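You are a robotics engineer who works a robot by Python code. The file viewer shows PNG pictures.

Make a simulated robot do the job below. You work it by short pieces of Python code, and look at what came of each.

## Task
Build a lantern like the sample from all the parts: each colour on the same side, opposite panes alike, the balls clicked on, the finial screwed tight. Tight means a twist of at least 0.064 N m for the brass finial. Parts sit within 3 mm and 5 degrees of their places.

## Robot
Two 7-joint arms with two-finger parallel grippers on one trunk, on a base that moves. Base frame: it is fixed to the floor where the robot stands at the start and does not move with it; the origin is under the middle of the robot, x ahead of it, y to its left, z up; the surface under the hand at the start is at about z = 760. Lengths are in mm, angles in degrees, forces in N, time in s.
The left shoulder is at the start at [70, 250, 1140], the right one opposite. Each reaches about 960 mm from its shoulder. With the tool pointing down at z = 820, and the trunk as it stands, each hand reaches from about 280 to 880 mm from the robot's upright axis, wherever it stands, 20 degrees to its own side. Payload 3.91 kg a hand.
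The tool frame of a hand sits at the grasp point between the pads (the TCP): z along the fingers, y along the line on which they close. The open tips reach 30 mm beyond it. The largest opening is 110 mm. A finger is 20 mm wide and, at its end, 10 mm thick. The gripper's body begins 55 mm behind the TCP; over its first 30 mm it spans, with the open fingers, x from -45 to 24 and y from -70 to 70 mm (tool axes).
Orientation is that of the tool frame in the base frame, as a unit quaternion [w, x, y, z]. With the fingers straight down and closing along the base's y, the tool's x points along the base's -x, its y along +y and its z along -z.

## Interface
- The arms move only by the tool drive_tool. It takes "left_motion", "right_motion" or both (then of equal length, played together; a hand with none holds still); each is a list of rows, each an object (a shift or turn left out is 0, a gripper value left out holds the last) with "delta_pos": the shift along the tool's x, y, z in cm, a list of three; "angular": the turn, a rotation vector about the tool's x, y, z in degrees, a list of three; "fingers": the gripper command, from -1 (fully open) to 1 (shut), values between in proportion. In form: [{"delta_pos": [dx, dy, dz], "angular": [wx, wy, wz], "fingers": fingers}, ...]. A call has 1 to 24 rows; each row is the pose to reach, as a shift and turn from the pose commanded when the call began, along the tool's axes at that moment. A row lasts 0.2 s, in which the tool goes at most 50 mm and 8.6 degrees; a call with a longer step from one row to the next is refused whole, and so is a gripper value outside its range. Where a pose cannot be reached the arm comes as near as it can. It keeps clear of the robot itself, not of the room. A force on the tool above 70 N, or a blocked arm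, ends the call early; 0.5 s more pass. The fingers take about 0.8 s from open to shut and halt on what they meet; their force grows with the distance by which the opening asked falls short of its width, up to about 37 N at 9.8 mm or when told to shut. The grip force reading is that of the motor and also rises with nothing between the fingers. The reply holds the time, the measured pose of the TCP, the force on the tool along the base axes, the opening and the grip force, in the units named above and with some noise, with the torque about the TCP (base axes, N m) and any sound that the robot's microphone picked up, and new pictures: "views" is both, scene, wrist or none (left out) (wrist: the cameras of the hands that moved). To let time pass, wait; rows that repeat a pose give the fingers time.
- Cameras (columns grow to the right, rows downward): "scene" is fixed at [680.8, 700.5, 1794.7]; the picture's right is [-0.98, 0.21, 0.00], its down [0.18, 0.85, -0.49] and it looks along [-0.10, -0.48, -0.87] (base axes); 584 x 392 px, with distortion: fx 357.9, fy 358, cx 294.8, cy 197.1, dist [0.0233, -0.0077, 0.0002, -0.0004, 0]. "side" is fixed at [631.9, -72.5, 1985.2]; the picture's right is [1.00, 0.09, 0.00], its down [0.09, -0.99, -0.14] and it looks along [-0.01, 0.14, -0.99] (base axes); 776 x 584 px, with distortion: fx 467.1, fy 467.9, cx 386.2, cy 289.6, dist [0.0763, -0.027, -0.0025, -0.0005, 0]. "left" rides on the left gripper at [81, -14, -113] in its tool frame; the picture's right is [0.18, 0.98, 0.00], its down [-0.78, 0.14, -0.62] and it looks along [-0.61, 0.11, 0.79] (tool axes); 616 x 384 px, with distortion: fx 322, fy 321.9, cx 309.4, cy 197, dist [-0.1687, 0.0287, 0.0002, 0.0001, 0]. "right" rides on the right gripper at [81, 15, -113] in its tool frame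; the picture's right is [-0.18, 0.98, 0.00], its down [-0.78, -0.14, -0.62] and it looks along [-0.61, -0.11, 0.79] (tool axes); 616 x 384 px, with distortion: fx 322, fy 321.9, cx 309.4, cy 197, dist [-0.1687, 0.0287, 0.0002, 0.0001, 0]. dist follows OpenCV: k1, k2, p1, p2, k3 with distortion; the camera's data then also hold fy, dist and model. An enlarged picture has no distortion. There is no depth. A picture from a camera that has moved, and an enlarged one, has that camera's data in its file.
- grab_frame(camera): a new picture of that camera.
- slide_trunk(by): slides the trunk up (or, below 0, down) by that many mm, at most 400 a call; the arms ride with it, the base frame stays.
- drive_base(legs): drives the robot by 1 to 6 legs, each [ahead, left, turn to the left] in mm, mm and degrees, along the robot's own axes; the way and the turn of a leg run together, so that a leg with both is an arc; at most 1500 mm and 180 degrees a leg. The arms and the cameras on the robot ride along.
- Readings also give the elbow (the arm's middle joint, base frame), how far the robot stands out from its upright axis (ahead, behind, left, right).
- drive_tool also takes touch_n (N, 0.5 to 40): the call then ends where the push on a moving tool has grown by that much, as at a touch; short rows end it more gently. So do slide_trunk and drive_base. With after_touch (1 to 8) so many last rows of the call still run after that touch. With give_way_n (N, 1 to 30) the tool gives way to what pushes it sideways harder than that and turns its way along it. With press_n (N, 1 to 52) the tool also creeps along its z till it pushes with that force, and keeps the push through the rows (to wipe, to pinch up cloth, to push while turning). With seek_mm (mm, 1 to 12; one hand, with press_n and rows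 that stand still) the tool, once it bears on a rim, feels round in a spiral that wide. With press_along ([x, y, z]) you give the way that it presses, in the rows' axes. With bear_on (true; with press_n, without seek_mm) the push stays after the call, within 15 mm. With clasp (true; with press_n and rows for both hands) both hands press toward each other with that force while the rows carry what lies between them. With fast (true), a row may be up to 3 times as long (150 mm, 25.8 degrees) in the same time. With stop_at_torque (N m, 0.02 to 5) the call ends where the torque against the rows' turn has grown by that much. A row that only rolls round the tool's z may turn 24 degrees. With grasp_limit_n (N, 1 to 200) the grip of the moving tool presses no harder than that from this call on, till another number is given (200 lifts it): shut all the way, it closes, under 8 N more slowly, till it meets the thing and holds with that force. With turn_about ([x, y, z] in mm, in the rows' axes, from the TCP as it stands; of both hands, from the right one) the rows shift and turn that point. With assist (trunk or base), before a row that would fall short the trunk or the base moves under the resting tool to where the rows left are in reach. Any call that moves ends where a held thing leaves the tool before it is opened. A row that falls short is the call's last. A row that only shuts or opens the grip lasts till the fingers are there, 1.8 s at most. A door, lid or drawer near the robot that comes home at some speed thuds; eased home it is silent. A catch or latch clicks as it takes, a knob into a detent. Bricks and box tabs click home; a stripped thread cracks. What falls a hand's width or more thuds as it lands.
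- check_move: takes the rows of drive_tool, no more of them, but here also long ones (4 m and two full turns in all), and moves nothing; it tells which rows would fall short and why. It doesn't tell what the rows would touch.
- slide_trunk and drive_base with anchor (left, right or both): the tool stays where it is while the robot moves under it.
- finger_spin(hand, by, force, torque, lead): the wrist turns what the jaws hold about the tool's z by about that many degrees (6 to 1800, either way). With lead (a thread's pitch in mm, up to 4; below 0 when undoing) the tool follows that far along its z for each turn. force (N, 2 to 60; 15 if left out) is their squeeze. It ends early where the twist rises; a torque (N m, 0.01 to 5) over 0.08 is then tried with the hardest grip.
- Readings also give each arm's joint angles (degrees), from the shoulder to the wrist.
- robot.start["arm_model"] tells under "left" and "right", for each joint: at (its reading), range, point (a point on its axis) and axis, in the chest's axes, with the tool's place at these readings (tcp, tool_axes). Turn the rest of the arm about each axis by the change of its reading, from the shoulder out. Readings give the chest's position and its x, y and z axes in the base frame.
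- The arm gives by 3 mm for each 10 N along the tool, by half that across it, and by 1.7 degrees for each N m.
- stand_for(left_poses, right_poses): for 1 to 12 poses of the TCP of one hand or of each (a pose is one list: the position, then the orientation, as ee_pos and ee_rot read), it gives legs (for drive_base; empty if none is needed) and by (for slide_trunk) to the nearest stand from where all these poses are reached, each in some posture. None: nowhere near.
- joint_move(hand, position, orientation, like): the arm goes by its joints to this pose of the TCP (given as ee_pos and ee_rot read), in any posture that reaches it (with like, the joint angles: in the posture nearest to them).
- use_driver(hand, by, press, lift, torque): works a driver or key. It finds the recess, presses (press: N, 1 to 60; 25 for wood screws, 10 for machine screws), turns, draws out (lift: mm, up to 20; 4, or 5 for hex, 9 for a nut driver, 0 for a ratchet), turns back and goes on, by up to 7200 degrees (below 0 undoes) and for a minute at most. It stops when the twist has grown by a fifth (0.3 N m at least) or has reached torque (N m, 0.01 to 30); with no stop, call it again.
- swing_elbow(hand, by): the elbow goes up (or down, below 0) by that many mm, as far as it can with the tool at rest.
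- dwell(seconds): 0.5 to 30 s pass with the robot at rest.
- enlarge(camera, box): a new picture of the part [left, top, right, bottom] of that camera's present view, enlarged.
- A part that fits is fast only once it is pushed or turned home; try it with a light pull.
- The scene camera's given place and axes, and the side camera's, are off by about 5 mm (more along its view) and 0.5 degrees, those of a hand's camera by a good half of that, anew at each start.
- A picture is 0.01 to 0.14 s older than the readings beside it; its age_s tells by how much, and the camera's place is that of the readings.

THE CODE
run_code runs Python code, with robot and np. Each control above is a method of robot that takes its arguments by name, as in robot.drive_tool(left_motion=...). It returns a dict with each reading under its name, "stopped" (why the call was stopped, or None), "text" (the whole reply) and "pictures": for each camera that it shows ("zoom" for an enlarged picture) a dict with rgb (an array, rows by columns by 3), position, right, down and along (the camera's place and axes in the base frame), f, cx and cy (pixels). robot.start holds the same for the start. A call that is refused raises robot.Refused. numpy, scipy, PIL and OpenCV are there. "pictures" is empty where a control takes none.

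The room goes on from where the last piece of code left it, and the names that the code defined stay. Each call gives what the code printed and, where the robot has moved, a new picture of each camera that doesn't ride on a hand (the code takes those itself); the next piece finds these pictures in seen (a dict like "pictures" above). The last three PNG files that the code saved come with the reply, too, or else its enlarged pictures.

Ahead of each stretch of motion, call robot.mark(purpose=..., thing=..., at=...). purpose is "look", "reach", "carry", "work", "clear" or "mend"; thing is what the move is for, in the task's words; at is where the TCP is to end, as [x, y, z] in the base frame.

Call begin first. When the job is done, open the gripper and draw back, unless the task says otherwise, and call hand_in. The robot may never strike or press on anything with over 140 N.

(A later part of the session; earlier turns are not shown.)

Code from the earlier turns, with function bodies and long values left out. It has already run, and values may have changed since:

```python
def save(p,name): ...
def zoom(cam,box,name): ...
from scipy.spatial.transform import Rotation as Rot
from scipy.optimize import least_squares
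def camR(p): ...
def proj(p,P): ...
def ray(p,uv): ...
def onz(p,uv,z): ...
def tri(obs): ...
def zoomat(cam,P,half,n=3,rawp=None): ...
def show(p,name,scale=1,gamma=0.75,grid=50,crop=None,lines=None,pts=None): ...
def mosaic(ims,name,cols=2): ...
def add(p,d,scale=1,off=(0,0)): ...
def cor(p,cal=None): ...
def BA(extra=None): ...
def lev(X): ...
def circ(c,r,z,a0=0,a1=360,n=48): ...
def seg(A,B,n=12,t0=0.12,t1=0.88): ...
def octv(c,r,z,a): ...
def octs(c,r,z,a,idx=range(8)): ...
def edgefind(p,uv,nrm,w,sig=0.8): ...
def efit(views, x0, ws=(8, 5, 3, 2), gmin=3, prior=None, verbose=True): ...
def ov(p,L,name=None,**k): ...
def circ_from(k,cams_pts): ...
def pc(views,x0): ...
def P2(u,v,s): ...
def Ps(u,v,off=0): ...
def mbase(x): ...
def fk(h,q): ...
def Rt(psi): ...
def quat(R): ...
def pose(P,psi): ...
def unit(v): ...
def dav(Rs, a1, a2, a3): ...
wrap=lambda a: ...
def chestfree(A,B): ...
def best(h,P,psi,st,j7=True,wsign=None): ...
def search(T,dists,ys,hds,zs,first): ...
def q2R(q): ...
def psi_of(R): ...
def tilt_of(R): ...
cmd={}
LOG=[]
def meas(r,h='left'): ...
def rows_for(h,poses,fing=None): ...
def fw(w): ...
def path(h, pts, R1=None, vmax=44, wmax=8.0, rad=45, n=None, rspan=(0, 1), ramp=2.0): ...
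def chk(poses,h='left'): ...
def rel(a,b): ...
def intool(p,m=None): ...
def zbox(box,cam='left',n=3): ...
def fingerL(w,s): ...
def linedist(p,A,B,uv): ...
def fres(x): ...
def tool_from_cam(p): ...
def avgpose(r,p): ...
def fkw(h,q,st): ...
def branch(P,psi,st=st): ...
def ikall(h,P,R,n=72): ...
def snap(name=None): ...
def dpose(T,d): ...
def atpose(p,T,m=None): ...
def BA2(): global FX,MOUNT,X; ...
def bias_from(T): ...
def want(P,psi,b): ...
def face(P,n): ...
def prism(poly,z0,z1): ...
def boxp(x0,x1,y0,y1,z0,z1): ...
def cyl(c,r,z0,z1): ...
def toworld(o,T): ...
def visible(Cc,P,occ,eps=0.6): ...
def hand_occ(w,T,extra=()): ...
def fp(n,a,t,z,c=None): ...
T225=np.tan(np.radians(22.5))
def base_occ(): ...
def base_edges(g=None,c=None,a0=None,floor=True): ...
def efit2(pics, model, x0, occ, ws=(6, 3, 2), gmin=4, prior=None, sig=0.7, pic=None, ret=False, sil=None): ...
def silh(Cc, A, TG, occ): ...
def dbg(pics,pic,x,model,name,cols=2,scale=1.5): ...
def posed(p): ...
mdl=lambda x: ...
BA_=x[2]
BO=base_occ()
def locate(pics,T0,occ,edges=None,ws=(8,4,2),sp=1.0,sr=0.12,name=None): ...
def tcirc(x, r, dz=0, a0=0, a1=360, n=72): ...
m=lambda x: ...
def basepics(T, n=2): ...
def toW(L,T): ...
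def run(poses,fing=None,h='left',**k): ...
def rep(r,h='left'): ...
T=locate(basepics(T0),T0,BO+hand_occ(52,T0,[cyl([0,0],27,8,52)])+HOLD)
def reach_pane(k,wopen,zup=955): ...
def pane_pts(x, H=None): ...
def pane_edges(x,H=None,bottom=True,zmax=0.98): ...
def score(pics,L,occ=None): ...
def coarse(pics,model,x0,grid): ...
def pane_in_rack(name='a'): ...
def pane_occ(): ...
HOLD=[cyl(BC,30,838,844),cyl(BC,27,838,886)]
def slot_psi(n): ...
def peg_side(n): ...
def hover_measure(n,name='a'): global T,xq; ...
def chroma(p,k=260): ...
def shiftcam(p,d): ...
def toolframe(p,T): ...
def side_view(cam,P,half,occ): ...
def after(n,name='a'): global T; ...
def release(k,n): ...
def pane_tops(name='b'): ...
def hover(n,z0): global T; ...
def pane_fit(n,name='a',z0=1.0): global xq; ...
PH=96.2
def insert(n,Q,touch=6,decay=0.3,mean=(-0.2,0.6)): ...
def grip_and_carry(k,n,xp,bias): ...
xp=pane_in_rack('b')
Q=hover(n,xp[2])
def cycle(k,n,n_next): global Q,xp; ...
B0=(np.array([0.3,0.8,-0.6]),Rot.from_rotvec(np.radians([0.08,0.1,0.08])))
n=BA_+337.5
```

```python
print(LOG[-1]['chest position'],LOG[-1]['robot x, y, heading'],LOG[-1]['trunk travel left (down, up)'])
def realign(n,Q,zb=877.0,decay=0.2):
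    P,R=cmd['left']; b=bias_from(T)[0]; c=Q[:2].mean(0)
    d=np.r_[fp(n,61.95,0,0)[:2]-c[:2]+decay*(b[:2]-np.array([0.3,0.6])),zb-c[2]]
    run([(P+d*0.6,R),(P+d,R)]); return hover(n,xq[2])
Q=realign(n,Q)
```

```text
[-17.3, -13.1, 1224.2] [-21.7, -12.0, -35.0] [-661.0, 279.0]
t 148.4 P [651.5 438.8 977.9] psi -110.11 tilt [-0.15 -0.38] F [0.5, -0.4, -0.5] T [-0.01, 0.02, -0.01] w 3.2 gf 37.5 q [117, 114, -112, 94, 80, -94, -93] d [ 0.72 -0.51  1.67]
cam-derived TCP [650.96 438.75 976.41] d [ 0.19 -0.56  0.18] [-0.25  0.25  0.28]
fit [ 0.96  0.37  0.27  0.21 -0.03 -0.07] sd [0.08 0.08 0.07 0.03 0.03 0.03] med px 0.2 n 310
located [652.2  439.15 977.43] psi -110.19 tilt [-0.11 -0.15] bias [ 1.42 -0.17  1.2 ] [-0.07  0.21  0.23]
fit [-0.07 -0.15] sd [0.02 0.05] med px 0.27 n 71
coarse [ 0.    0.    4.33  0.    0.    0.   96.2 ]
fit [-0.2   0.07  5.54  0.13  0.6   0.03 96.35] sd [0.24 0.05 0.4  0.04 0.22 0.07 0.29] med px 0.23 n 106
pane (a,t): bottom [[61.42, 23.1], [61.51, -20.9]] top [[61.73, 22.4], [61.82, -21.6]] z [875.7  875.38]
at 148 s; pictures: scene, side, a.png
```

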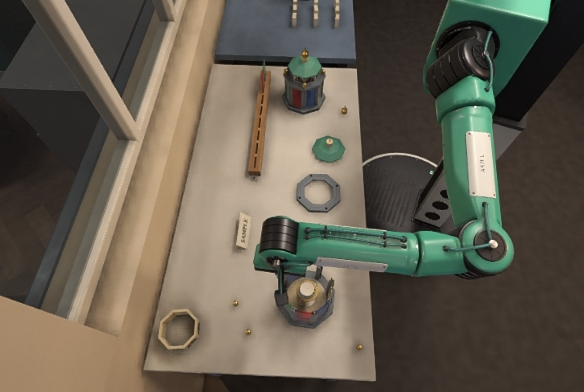

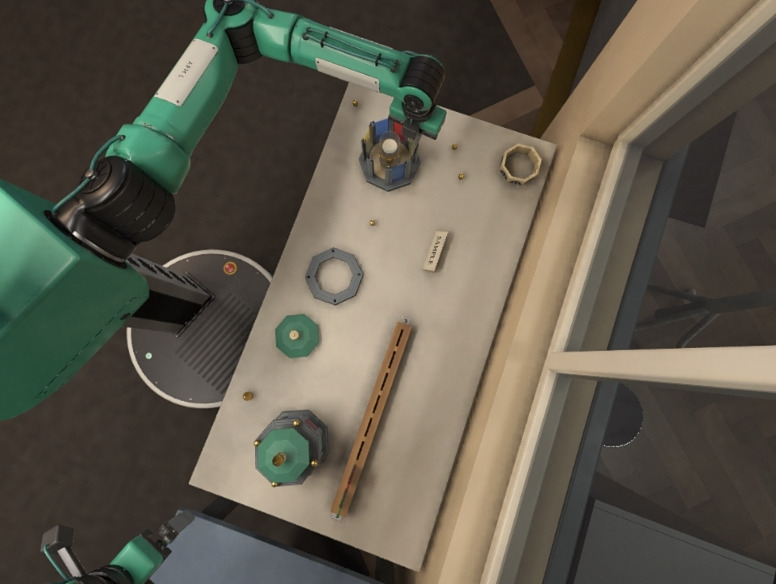

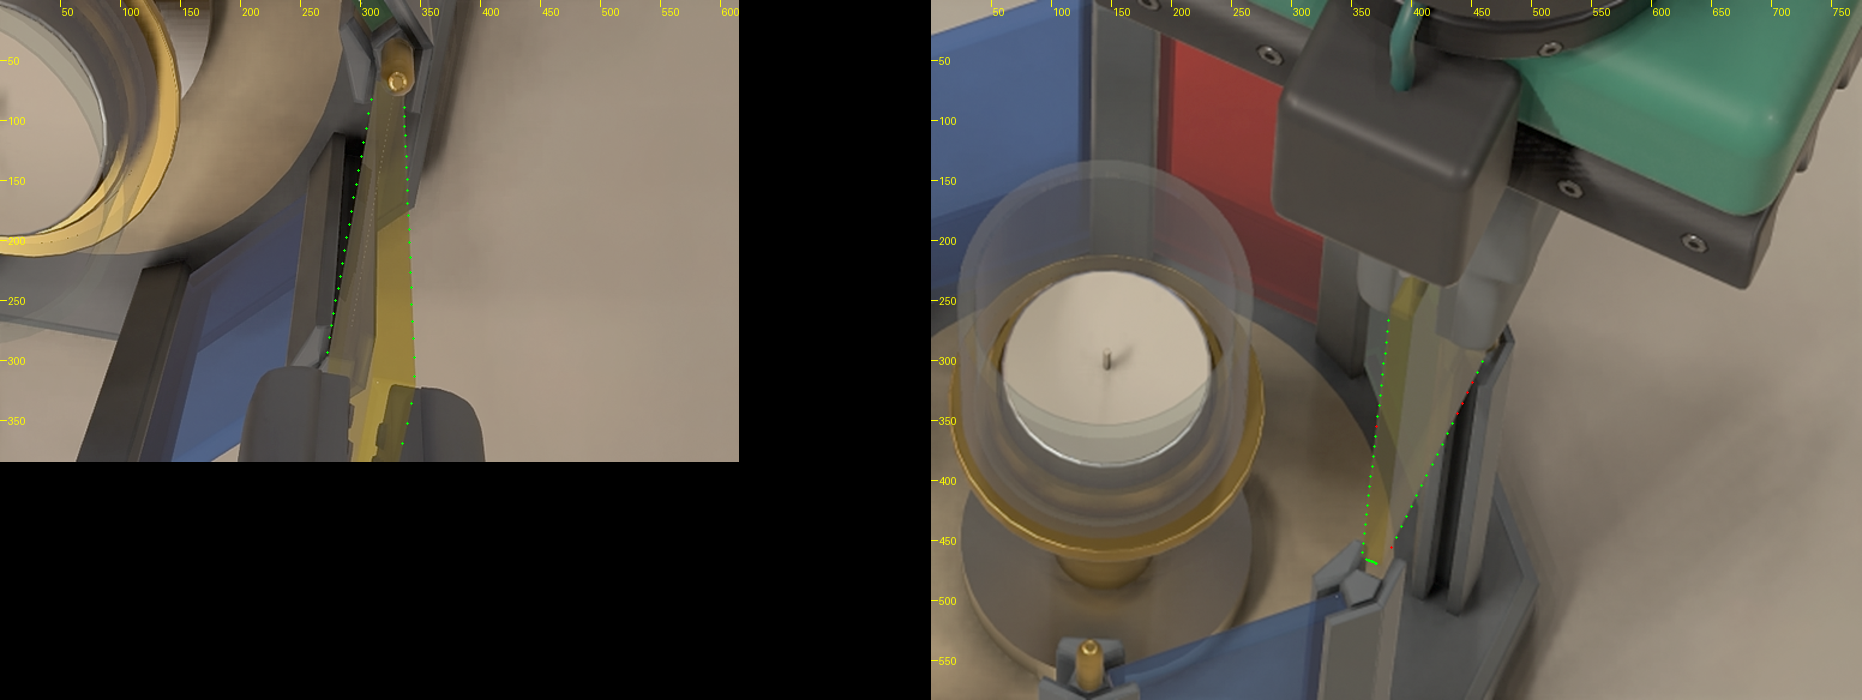

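```python
xq=np.array([0.25,0.0,4.5,0.03,0.0,-0.02,96.23]); c=pane_pts(xq[:6],xq[6]); Q=np.array([c(1,0,1),c(-1,0,1),c(1,0,0),c(-1,0,0)])@T[1].T+T[0]; print(face(Q,n),Q[:,2])
BR=(np.array([-0.1,0.3,-0.4]),Rot.from_rotvec(np.radians([0.17,0.0,-0.03])))
cycle(5,n,BA_+247.5); n=BA_+247.5
```

```text
[[ 61.49  22.55]
 [ 61.62 -21.45]
 [ 61.64  22.85]
 [ 61.77 -21.15]] [876.63 876.77 972.86 973.  ]
shift [ 0.37 -0.78  0.  ]
t 153.3 P [652.1 436.6 876.6] psi -110.11 tilt [0.03 0.16] F [-0.4, 1.9, 3.0] T [0.19, 0.01, -0.02] w 3.2 gf 37.0 q [120, 113, -129, 90, 78, -78, -93] d [ 1.07 -1.82  3.72]
left to floor (reading) 1.5
cam-derived TCP [652.21 439.05 875.12] d [1.17 0.63 2.24] [0.21 0.1  0.32]
fit [-0.24  0.02 -0.14  0.03  0.04 -0.1 ] sd [0.03 0.03 0.06 0.02 0.03 0.02] med px 0.19 n 244
located [651.91 437.85 875.72] psi -110.20 tilt [-0.02  0.18] bias [ 0.88 -0.57  2.84] [0.26 0.12 0.21]
pane (a,t) [[61.63, 21.83], [61.75, -22.17], [61.83, 21.56], [61.95, -22.44]] z [775.05 774.93 871.28 871.16]
t 154.8 P [652.7 437.9 875.3] psi -110.20 tilt [-0.23  0.12] F [0.4, 0.1, 0.3] T [0.01, 0.0, -0.05] w 13.9 gf 0.1 q [120, 113, -129, 90, 78, -79, -93] d [ 1.67 -0.52  2.42]
    ['left_mean force: [-0.16, -0.22, 0.67]']
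23 rows: every row is in reach
t 160.6 P [ 574.5 -349.8  861.3] psi -104.54 tilt [-0.16  0.02] F [0.4, 0.5, -0.2] T [-0.01, -0.01, -0.01] w 22.2 gf 0.1 q [88, 14, -114, 70, 97, -66, -15] d [-1.87  3.19 -1.1 ]
cam-derived TCP [ 574.34 -349.11  860.68] d [-2.04  3.87 -1.72] [ 0.26  0.08 -0.21]
fit [-2.44  1.23  1.13 -0.16 -0.03 -0.21] sd [0.13 0.03 0.2  0.04 0.12 0.05] med px 0.13 n 100
t 161.0 P [ 576.1 -353.1  861.6] psi -104.54 tilt [-0.14  0.18] F [0.1, 1.3, 0.7] T [0.02, 0.0, 0.03] w 3.5 gf 36.5 q [88, 14, -114, 68, 97, -66, -16] d [-0.85  2.56 -0.81]
22 rows: every row is in reach
lowest pane edge over base 908.6 first rows [[0.0, 0.0, 6.9], [0.0, 0.0, 27.5], [-0.0, 0.1, 61.8], [-0.3, 33.1, 88.8]]
t 165.8 P [571.6 405.4 994.8] psi -20.39 tilt [-0.23  0.04] F [-0.6, -1.0, -0.5] T [-0.01, -0.01, -0.03] w 0.0 gf 28.3 q [109, 123, -105, 112, 81, -95, 4] d [0.54 3.87 0.  ]
    ['heard: thud', 'stopped in row 22 (left hand): the held thing left the tool; the commanded pose is now the measured one']
cam-derived TCP [571.13 404.72 994.  ] d [ 0.07  3.19 -0.8 ] [ 0.12  0.24 -0.07]
fit [-0.12 -0.76  1.13 -0.03  0.1  -0.13] sd [0.07 0.07 0.09 0.02 0.02 0.02] med px 0.19 n 484
located [571.24 404.3  995.53] psi -20.57 tilt [-0.28  0.01] bias [0.18 2.77 0.73] [ 0.09  0.38 -0.15]
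fit [0.1  0.01] sd [0.02 0.05] med px 0.26 n 166
coarse [ 0.8   0.    2.13  0.   -0.6   0.   96.2 ]
fit [-0.12 -0.03  1.11  0.24  0.12 -0.55 96.16] sd [0.48 0.15 0.48 0.1  0.31 0.29 0.29] med px 0.53 n 26
pane (a,t): bottom [[60.89, -24.62], [60.65, 19.38]] top [[60.34, -23.98], [60.1, 20.02]] z [898.42 898.12]
at 166 s; pictures: scene, side, b.png, a.png
```

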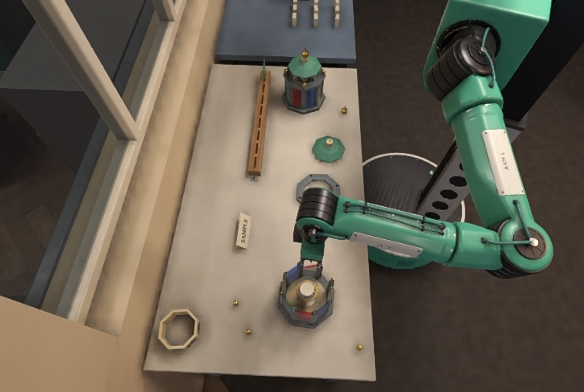

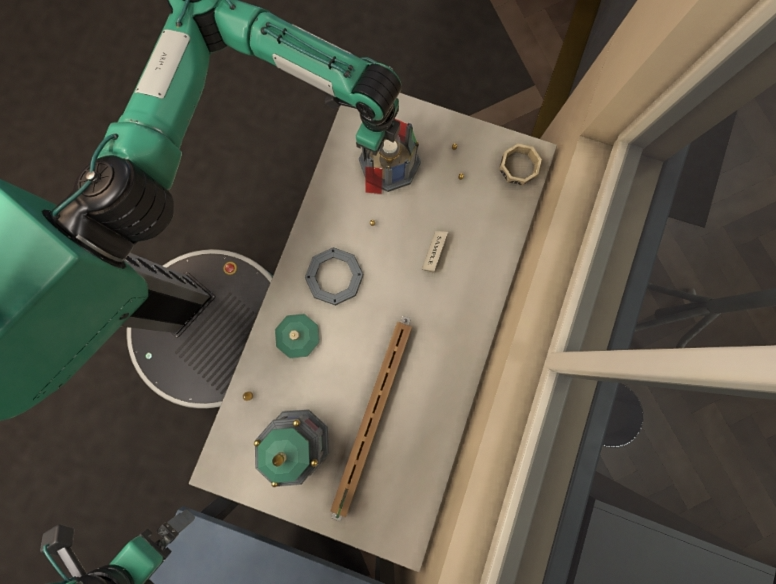

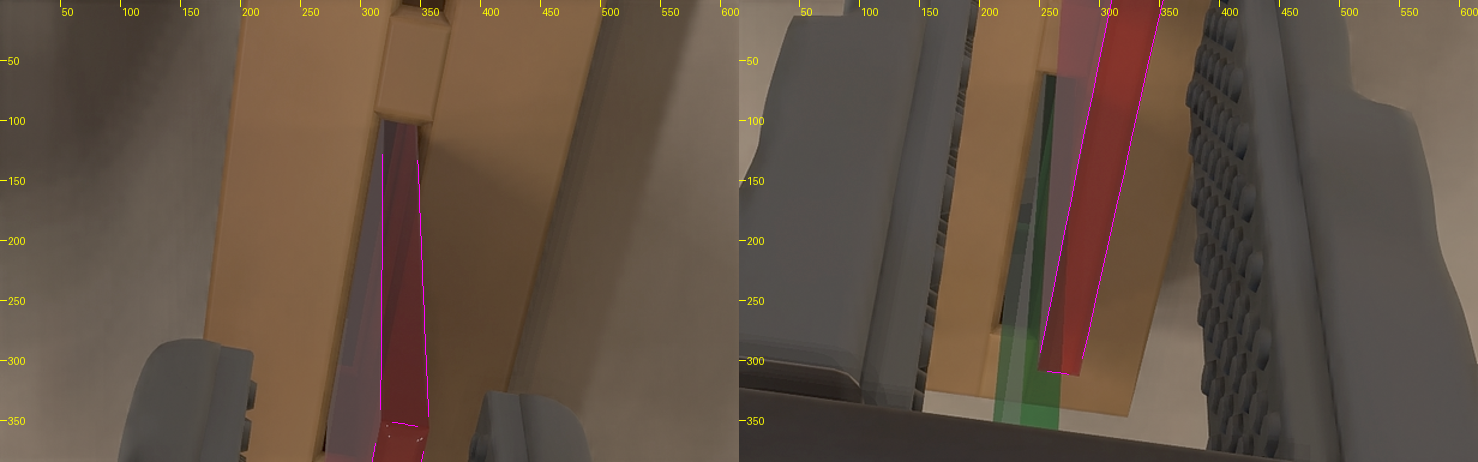

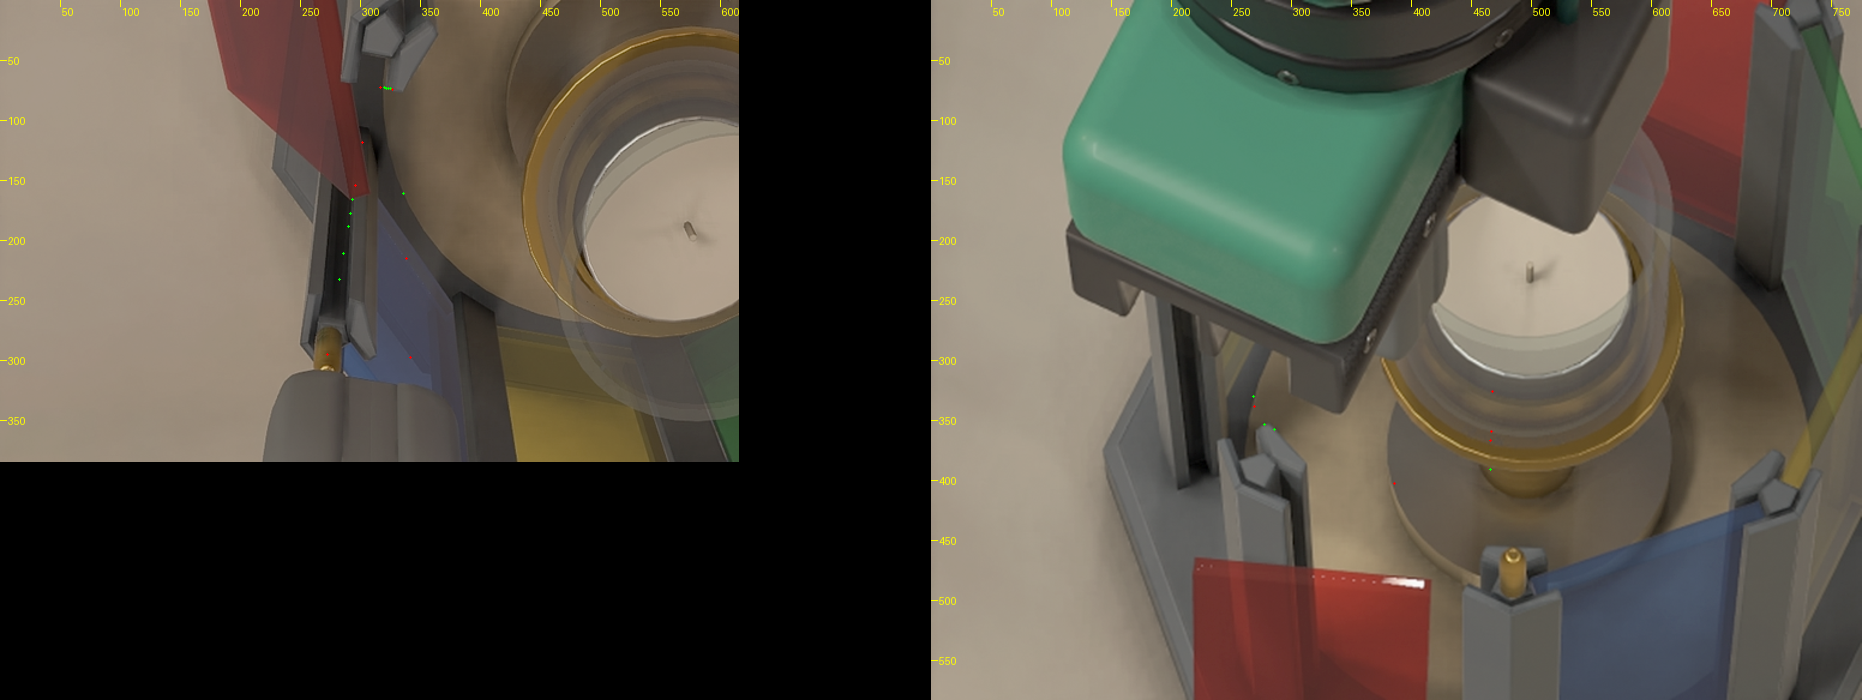

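```python
print(LOG[-1]['text'])
D={c:zoomat(c,[555,385,810],75,n=4) for c in ['side','scene']}; D['left']=zbox([215,0,345,110],n=4)
D['side']=cor(D['side']);D['scene']=cor(D['scene']);D['left']=atpose(D['left'],T)
show(D['side'],'a',scale=1.5);show(D['scene'],'b',scale=2);show(D['left'],'c',scale=2)
```

```text
t: 165.8
left_ee_pos: [571.6, 405.4, 994.8]
left_ee_rot: [-0.002, 0.177, 0.984, 0.0]
left_force: [-0.6, -1.0, -0.5]
left_wrist_torque: [-0.01, -0.01, -0.03]
left_grip_width: 0.0
left_gripper_force: 28.3
left_joint angles: [109.1, 122.6, -104.6, 111.7, 81.1, -95.3, 4.4]
left_elbow: [227.2, 540.9, 1156.0]
right_ee_pos: [315.2, -385.5, 1228.9]
right_ee_rot: [-0.001, 0.301, 0.954, 0.0]
right_force: [0.5, 0.0, -0.8]
right_wrist_torque: [0.02, 0.01, -0.02]
right_grip_width: 110.1
right_gripper_force: 0.0
right_joint angles: [100.2, 33.1, -71.9, 109.3, -73.3, 109.1, -99.5]
right_elbow: [56.4, -617.2, 1294.6]
left joints allow a turn about the tool's z of: [170.0, -170.0]
trunk travel left (down, up): [-660.0, 280.0]
robot x, y, heading: [-21.7, -12.0, -35.0]
stands out: [533.0, 290.0, 743.0, 528.0]
chest position: [-16.9, -14.5, 1226.4]
chest axes: [[0.8191, -0.5737, -0.0021], [0.5737, 0.8191, -0.0012], [0.0024, -0.0002, 1.0]]
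heard: thud
stopped in row 22 (left hand): the held thing left the tool; the commanded pose is now the measured one
at 166 s; pictures: a.png, b.png, c.png
```

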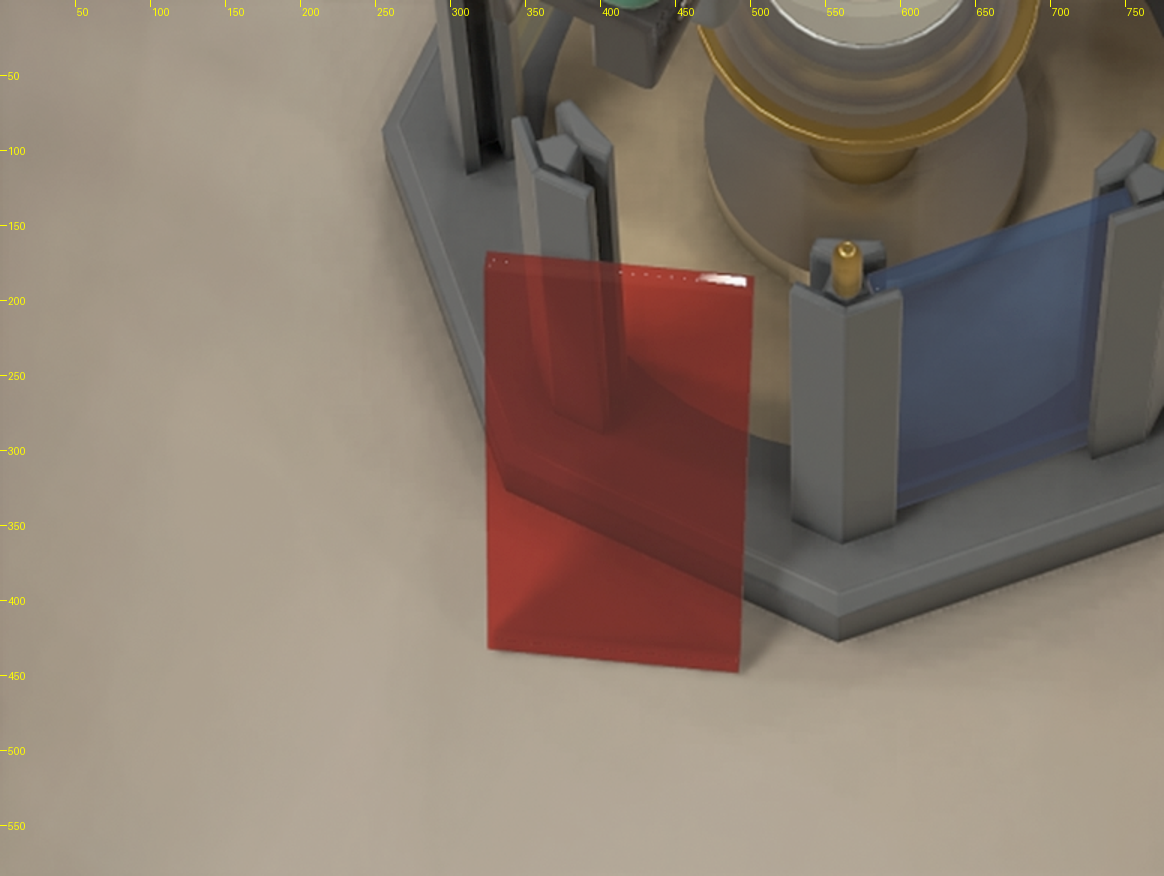

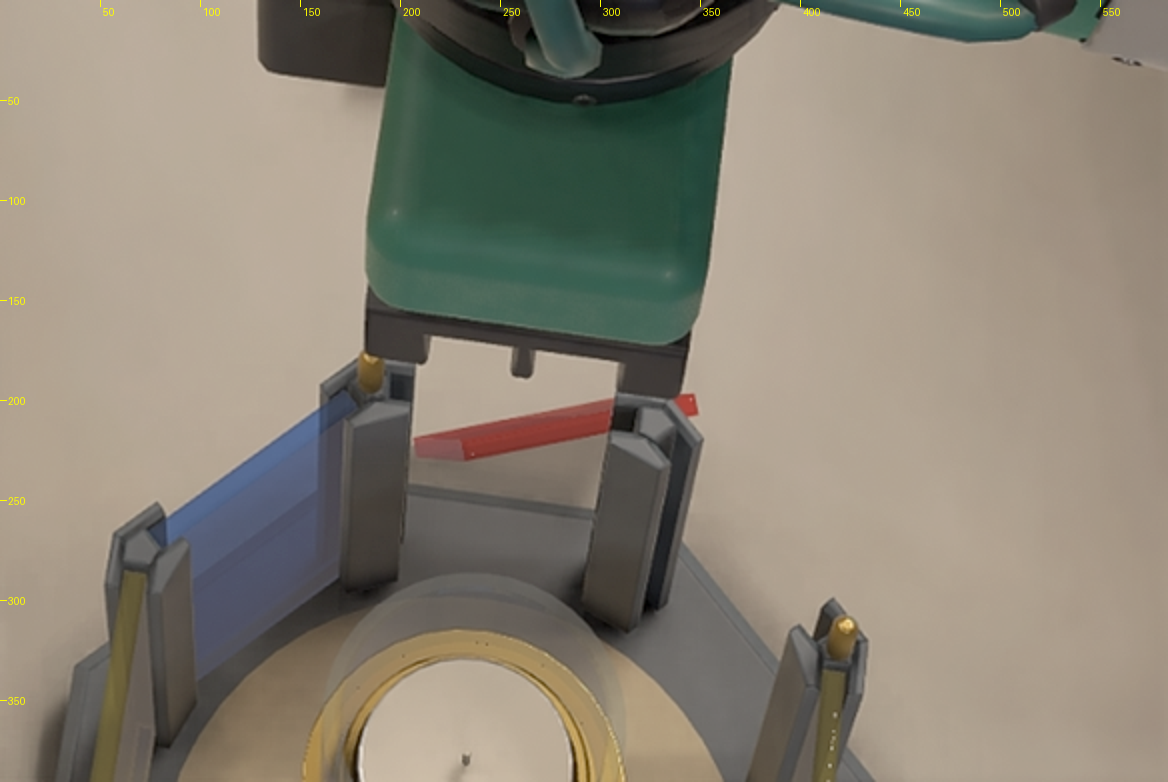

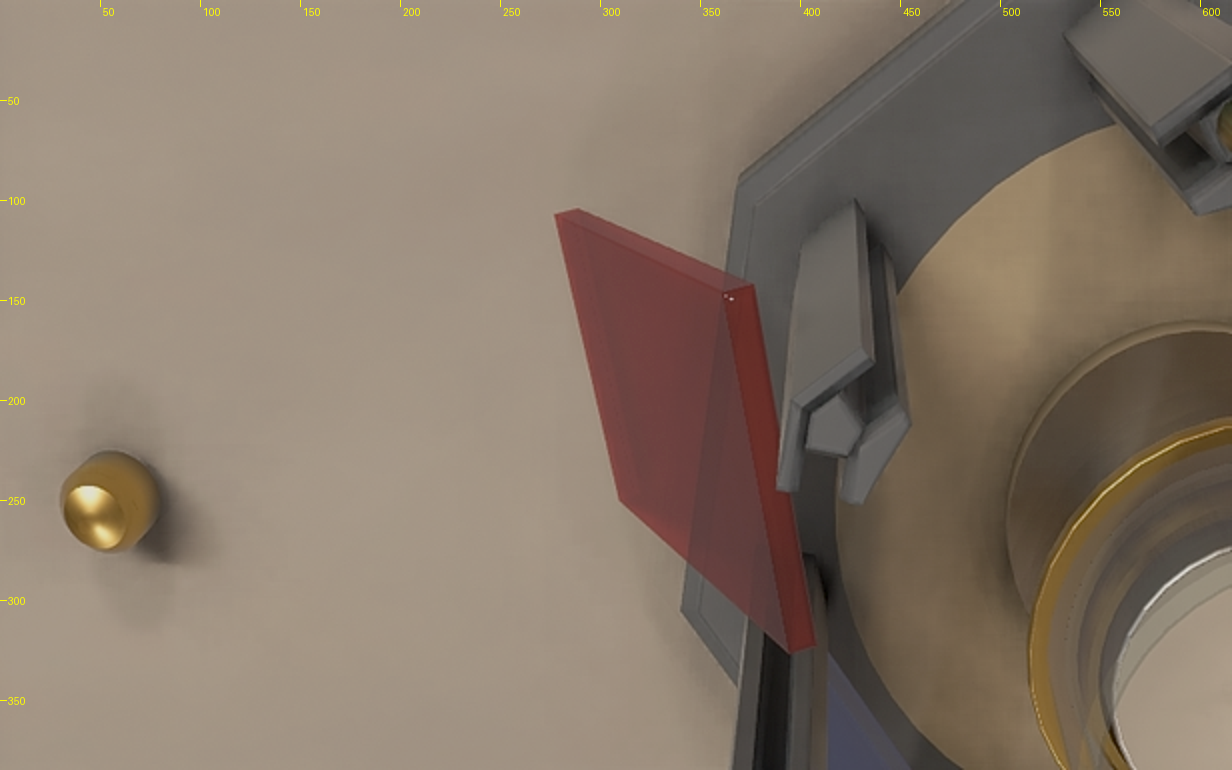

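```python
bw=tri([(D['side'],P2(488,649,1.5)),(D['left'],P2(555,215,2))]);be=tri([(D['side'],P2(739,673,1.5)),(D['left'],P2(620,500,2))])
tw=tri([(D['side'],P2(486,252,1.5)),(D['left'],P2(753,284,2)),(D['scene'],P2(698,414,2))]);te=tri([(D['side'],P2(754,277,1.5)),(D['left'],P2(815,644,2)),(D['scene'],P2(468,460,2))])
for q in (bw,be,tw,te): print(q)
def pm(x,a,b,c): return Rot.from_rotvec(np.radians(x[3:6])).as_matrix()@np.array([22*a,2*b,x[6]*c])+x[:3]
obs=[(D['side'],P2(488,649,1.5),(-1,-1,0)),(D['side'],P2(739,673,1.5),(1,-1,0)),(D['side'],P2(486,252,1.5),(-1,1,1)),(D['side'],P2(754,277,1.5),(1,1,1)),
(D['left'],P2(555,215,2),(-1,-1,0)),(D['left'],P2(620,500,2),(1,-1,0)),(D['left'],P2(724,292,2),(-1,-1,1)),(D['left'],P2(790,654,2),(1,-1,1)),(D['left'],P2(753,284,2),(-1,1,1)),(D['left'],P2(815,644,2),(1,1,1)),(D['left'],P2(578,208,2),(-1,1,0)),(D['scene'],P2(698,414,2),(-1,1,1)),(D['scene'],P2(468,460,2),(1,1,1))]
s=least_squares(lambda x:np.concatenate([proj(p,pm(x,*k))[0]-uv for p,uv,k in obs]),[550,370,759,-20,0,0,96]); xf_=s.x; print(xf_,np.abs(s.fun).max())
Rp=Rot.from_rotvec(np.radians(xf_[3:6])).as_matrix(); print(Rp)
for a in (-1,1): print(pm(xf_,a,0,0),pm(xf_,a,0,1))
PO={'SW':[fp(BA_+247.5,67,-67*T225,0),fp(BA_+247.5,67,-18,0),fp(BA_+247.5,57,-18,0)],'S':[fp(BA_+247.5,67,18,0),fp(BA_+247.5,67,67*T225,0),fp(BA_+247.5,57,18,0)]}
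print(PO)
```

```text
(array([536.86, 368.46, 759.66]), [0.04, 0.04])
(array([580.81, 368.18, 759.45]), [0.05, 0.05])
(array([536.94, 403.51, 849.47]), [0.06, 0.04, 0.06])
(array([580.57, 403.16, 849.7 ]), [0.24, 0.17, 0.29])
[558.83 370.17 758.99 -18.96  -0.07  -0.45  96.43] 1.4796641813961173
[[ 1.    0.01  0.  ]
 [-0.01  0.95  0.32]
 [ 0.   -0.32  0.95]]
[536.83 370.33 758.94] [536.84 401.67 850.14]
[580.82 370.01 759.04] [580.84 401.34 850.25]
{'SW': [array([544.82, 406.84,   0.  ]), array([553.96, 403.45,   0.  ]), array([557.44, 412.82,   0.  ])], 'S': [array([587.72, 390.94,   0.  ]), array([596.86, 387.55,   0.  ]), array([591.19, 400.31,   0.  ])]}
at 166 s; pictures: none, as the robot has not moved
```

```python
cmd['left']=(np.array([571.2,404.1,995.7]),Rot.from_rotvec(np.radians([-0.05,-0.1,0.0])).as_matrix()@T[1])
robot.mark(purpose='mend',thing='dropped red pane',at=[558.8,370.5,857])
Pb=np.array([574,371.5,913.]); Rb=Rt(-0.45)
ps=path('left',[[574,371.5,940],Pb],Rb,rad=20,vmax=22,ramp=2.5); t=chk(ps); assert 'every row' in t
r=run(ps,[fw(72)]*len(ps)); p=snap(); T0=avgpose(r,p)
T=locate(basepics(T0),T0,BO+hand_occ(72,T0)+HOLD)
def fing_lines(w,T,dz=0):
    L=[]
    for s in (1,-1):
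        for hw,th,z in ((10,10,30),(12.3,16.5,8)):
            L.append(np.array([[hw,s*w/2,z+dz],[-hw,s*w/2,z+dz],[-hw,s*(w/2+th),z+dz],[hw,s*(w/2+th),z+dz],[hw,s*w/2,z+dz]]))
    return toW(L,T)
PL=[np.array([pm(xf_,a,b,1) for a,b in [(1,1),(-1,1),(-1,-1),(1,-1),(1,1)]])]
zs=cor(zoomat('side',[572,390,860],70)); zh=atpose(zbox([250,30,450,220]),T)
mosaic([ov(zh,fing_lines(72,T)+PL,scale=1.5),ov(zs,fing_lines(72,T)+PL,scale=1.0)],'a')
```

```text
7 rows: every row is in reach
t 168.4 P [574.3 371.8 911. ] psi -0.23 tilt [0. 0.] F [-0.3, 0.4, 0.1] T [-0.01, -0.02, -0.03] w 71.6 gf 0.1 q [110, 120, -119, 112, 76, -83, 30] d [ 0.3  0.3 -2. ]
cam-derived TCP [574.41 371.8  910.71] d [ 0.41  0.3  -2.29] [0.09 0.08 0.19]
fit [-0.4  -0.72  0.55 -0.04  0.05 -0.1 ] sd [0.06 0.05 0.09 0.03 0.03 0.02] med px 0.21 n 255
located [573.96 371.08 911.4 ] psi -0.35 tilt [-0.09  0.01] bias [-0.04 -0.42 -1.6 ] [0.01 0.09 0.1 ]
at 168 s; pictures: scene, side, a.png
```

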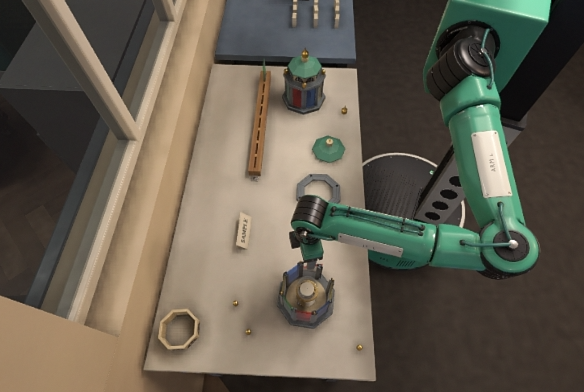

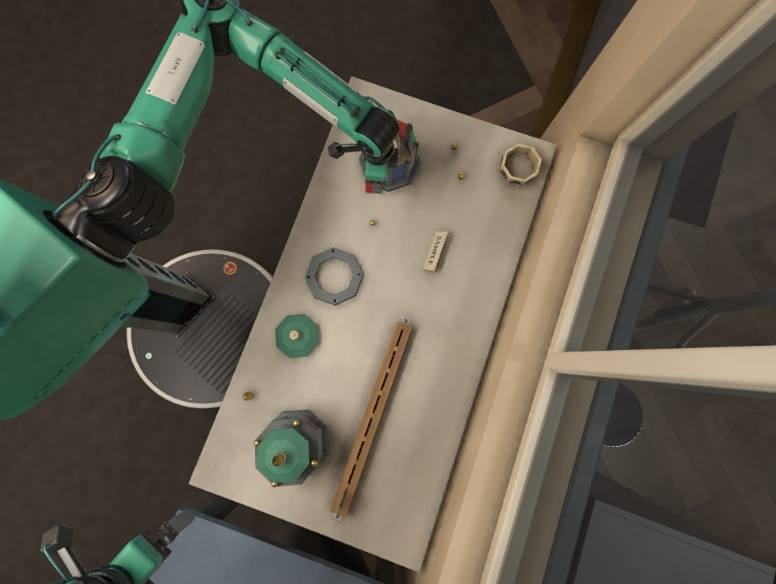

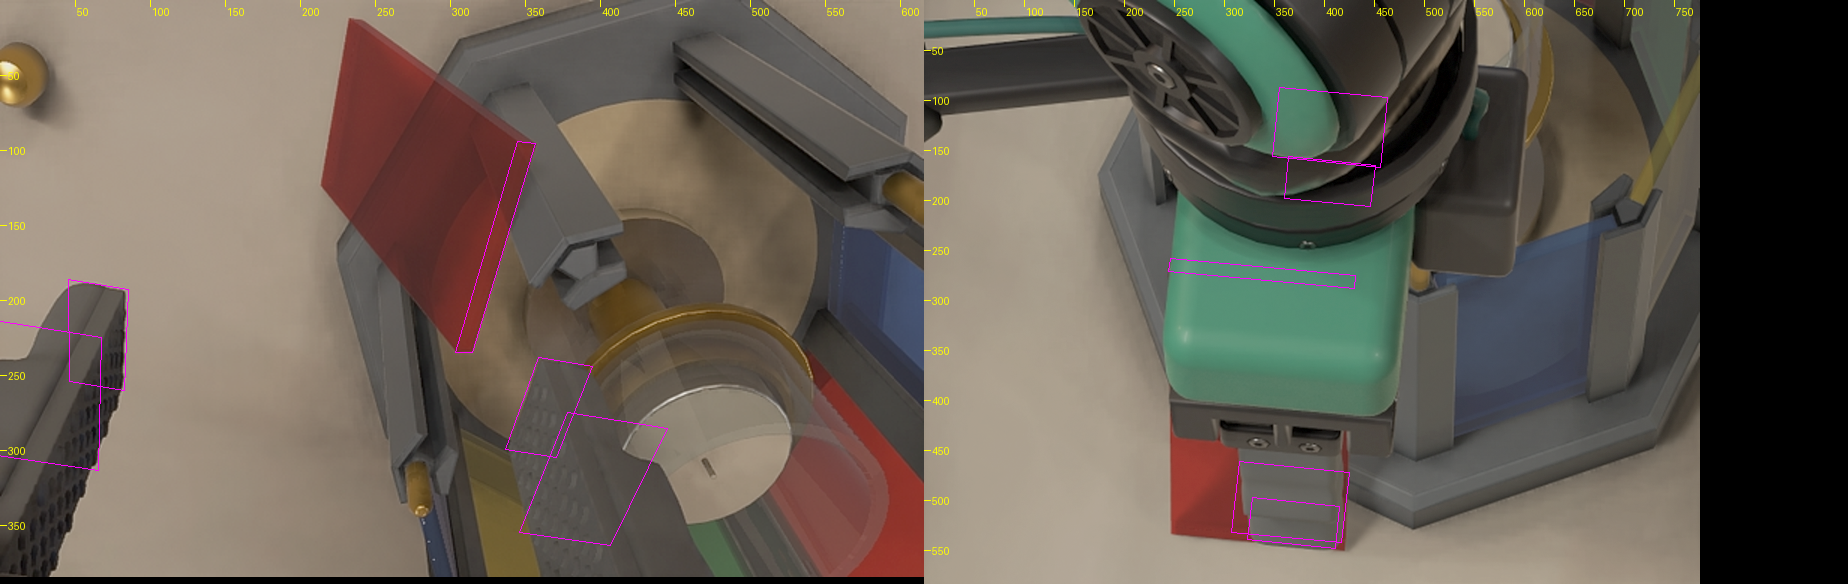

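```python
P,R=cmd['left']; Pe=P+[0,0.7,-48]
r=run([(P+(Pe-P)*k/10,R) for k in range(1,11)],touch_n=3); p=snap(); T0=avgpose(r,p)
T=locate(basepics(T0),T0,BO+hand_occ(72,T0)+HOLD)
zh=atpose(zbox([250,30,450,220]),T); ov(zh,fing_lines(71.6,T)+PL,'a',scale=1.5)
```

```text
t 170.8 P [573.9 371.2 864.8] psi -0.23 tilt [0.   0.11] F [-0.2, 0.3, 0.5] T [0.03, 0.01, 0.0] w 71.6 gf 0.0 q [111, 119, -127, 109, 74, -76, 30] d [-0.1 -1.  -0.2]
cam-derived TCP [574.06 371.85 864.01] d [ 0.06 -0.35 -0.99] [-0.01  0.06  0.14]
fit [ 0.23 -0.14  0.03 -0.01  0.1  -0.08] sd [0.04 0.04 0.06 0.02 0.02 0.02] med px 0.2 n 189
located [574.21 371.38 864.43] psi -0.35 tilt [-0.13  0.04] bias [ 0.21 -0.82 -0.57] [0.04 0.13 0.1 ]
at 171 s; pictures: scene, side, a.png
```

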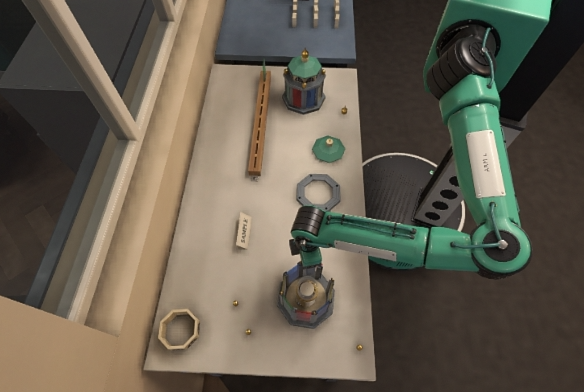

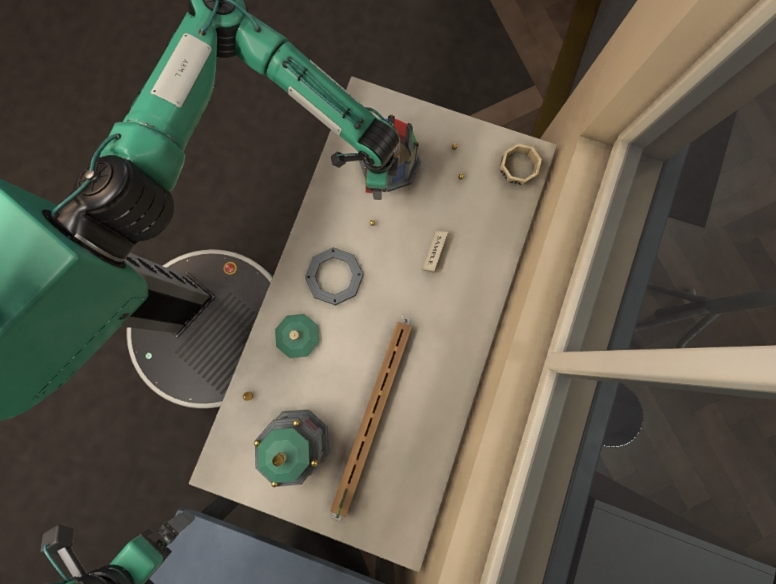

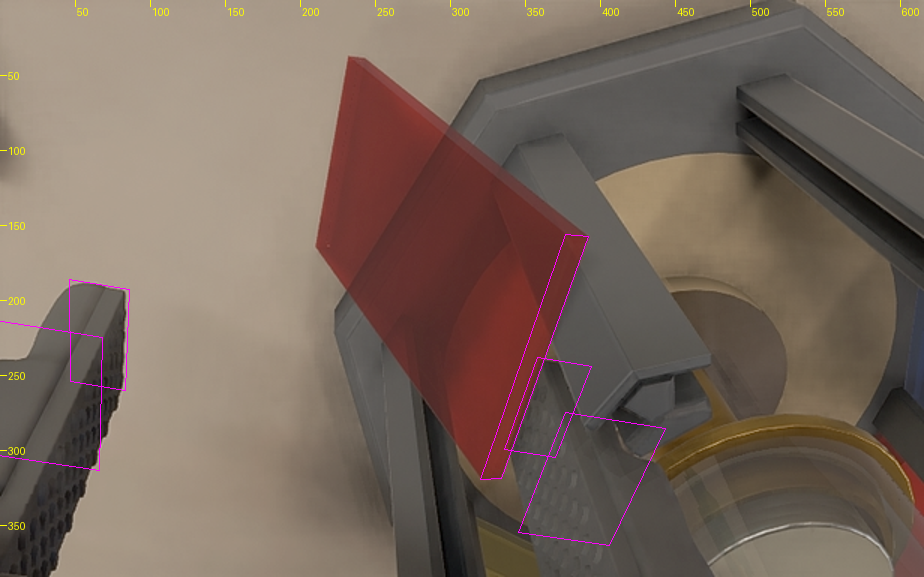

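```python
P,R=cmd['left']; b=bias_from(T)[0]
sch=[(66,574,371.4,864.4),(60,573.8,371.4,864.4),(54,573.4,371.4,864.4),(48,572.5,371.4,864.4),(42,571.3,371.4,864.4),(36,570.5,371.2,864.4),(30,570,371,864.4),(24,569.3,370.7,864),(18,567.5,370.4,863),(13,564.5,370.2,861),(13,561.5,370.2,859),(13,559.5,370.2,857.5),(13,558.8,370.2,857)]
r=run([(np.array(s_[1:])-b,R) for s_ in sch],[fw(s_[0]) for s_ in sch]); p=snap('b')
pics=[intool(zbox(bx,n=4)) for bx in ([265,50,355,150],[265,150,355,240])]
m=lambda x:pane_edges(x)[:6]+pane_edges(x)[7:8]
x=coarse(pics,m,[0,0,2.2,0,0,0],{0:np.arange(-4,4.1,0.8),1:np.arange(-5,5.1,0.5),3:np.arange(-4,4.1,0.5)})
xp=efit2(pics,m,x,[],ws=(8,4,2),gmin=2,prior=lambda x:np.r_[(x[2]-2.2)/1.0,x[3]/4.0,x[4]/0.3,x[5]/3.0])
mosaic([ov(q,m(xp),scale=1.2) for q in pics],'a')
```

```text
t 175.0 P [560.  368.4 856.9] psi -0.23 tilt [-0.12 -0.34] F [-1.2, -0.7, -0.4] T [0.02, 0.0, 0.02] w 13.2 gf 0.0 q [110, 120, -128, 111, 73, -75, 31] d [ 1.41 -2.62 -0.67]
cam-derived TCP [559.6  368.71 856.25] d [ 1.01 -2.31 -1.32] [-0.2   0.15  0.1 ]
fit [ 0.98 -4.41  1.94 -3.22 -0.31  0.02] sd [0.07 0.02 0.11 0.02 0.03 0.06] med px 0.11 n 105
at 175 s; pictures: scene, side, b.png, a.png
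```

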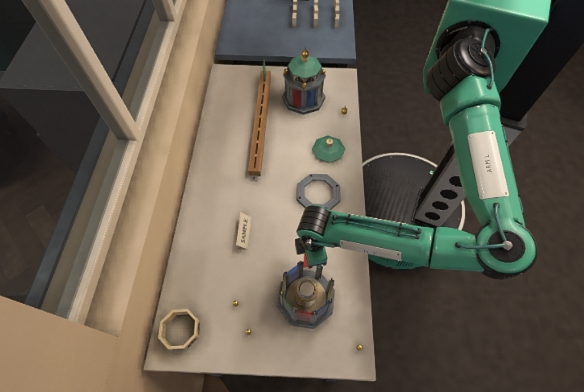

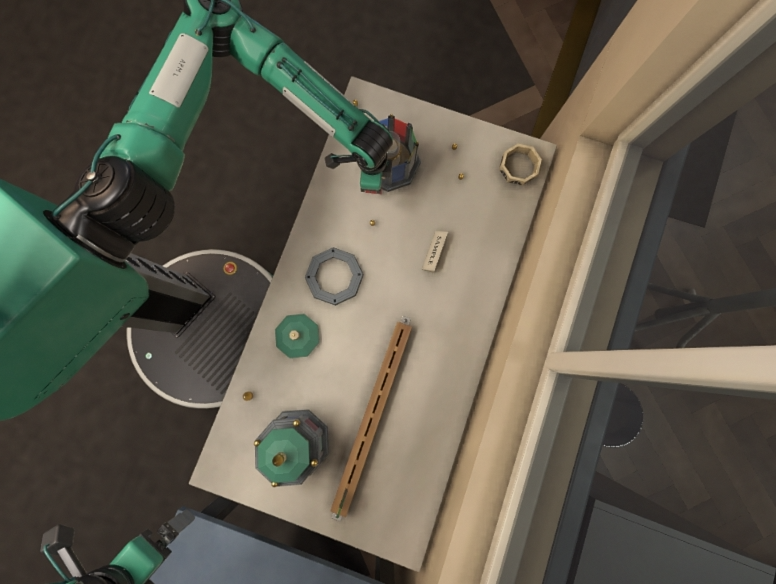

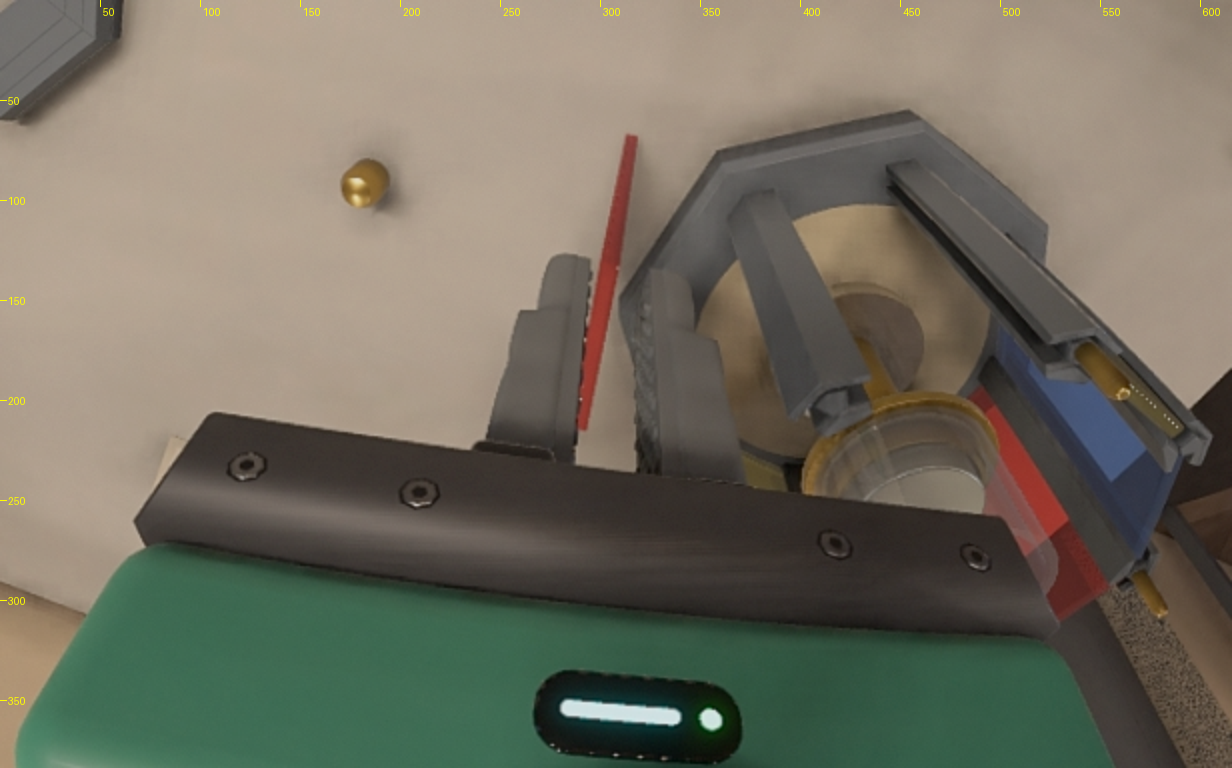

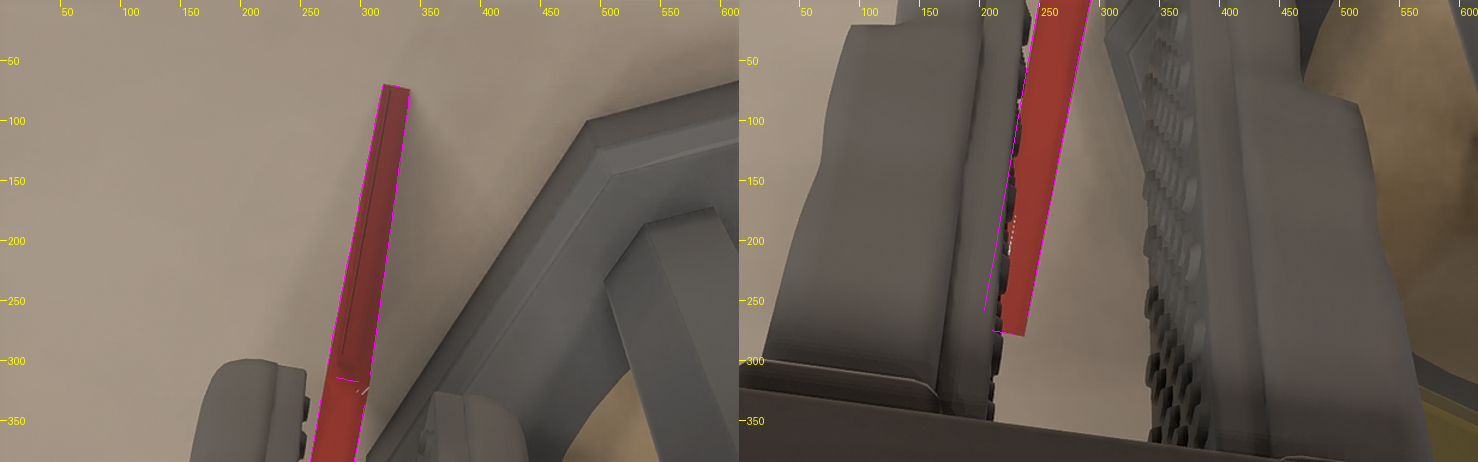

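```python
P,R=cmd['left']; Pn=P+R@np.array([0.7,0.6,0.0])
r=run([(Pn,R),(Pn,R),(Pn,R)],[fw(8),1.0,1.0]); assert 1<r['left_grip_width']<5.5
robot.mark(purpose='carry',thing='red pane into its grooves',at=[float(v) for v in fp(n,62,0,873.5)])
Bx=(np.array([0.2,-0.7,-1.0]),Rot.from_rotvec(np.radians([0.0,0.12,0.1])))
Pb,Rb=want(fp(n,62,-1.3*peg_side(n),881.5+PH+2),slot_psi(n),Bx)
ps=path('left',[[Pn[0],Pn[1],1008],[Pb[0],Pb[1],1008],Pb],Rb,rad=[16,14],vmax=26,ramp=3,rspan=(0.45,0.88))
print(np.array([np.r_[q[0],psi_of(q[1])] for q in ps])); t=chk(ps); assert 'every row' in t
r=run(ps); Q=hover(n,2.0)
```

```text
t 176.2 P [559.4 370.1 857.9] psi -0.34 tilt [0.12 0.23] F [0.3, 0.5, 0.7] T [0.06, 0.01, 0.0] w 3.2 gf 36.7 q [110, 120, -128, 111, 73, -75, 31] d [ 1.51 -1.53  0.33]
    ['left_mean force: [-0.09, -0.33, 1.28]']
[[ 557.89  371.63  861.72   -0.45]
 [ 557.89  371.63  874.17   -0.45]
 [ 557.89  371.63  894.92   -0.45]
 [ 557.89  371.63  919.82   -0.45]
 [ 557.89  371.63  944.72   -0.45]
 [ 557.89  371.63  969.63   -5.68]
 [ 557.94  371.74  994.52  -11.49]
 [ 564.76  387.89 1008.    -17.3 ]
 [ 570.72  401.99  997.21  -20.44]
 [ 571.16  403.03  984.85  -20.44]
 [ 571.16  403.03  980.7   -20.44]]
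11 rows: every row is in reach
t 178.7 P [570.7 401.2 981. ] psi -20.62 tilt [0.15 0.2 ] F [0.3, 0.3, -0.2] T [-0.01, 0.01, -0.01] w 3.2 gf 36.5 q [107, 122, -105, 112, 81, -92, 5] d [-0.46 -1.83  0.3 ]
cam-derived TCP [571.31 401.92 979.25] d [ 0.15 -1.11 -1.45] [ 0.31  0.1  -0.16]
fit [-0.4  -0.06  0.24 -0.02  0.14 -0.04] sd [0.06 0.06 0.08 0.02 0.02 0.02] med px 0.17 n 482
located [570.6  401.5  980.36] psi -20.65 tilt [-0.05  0.24] bias [-0.56 -1.53 -0.34] [ 0.24  0.17 -0.21]
fit [-0.03  0.1 ] sd [0.02 0.04] med px 0.31 n 170
coarse [ 0.   0.   1.   0.   0.   0.  96.2]
fit [ 0.13 -0.18  0.77 -0.06 -0.26  0.12 96.04] sd [0.1  0.04 0.27 0.03 0.07 0.1  0.26] med px 0.26 n 116
pane (a,t): bottom [[62.61, -23.64], [62.94, 20.36]] top [[63.05, -23.85], [63.38, 20.15]] z [883.51 883.6 ]
at 179 s; pictures: scene, side, a.png
```

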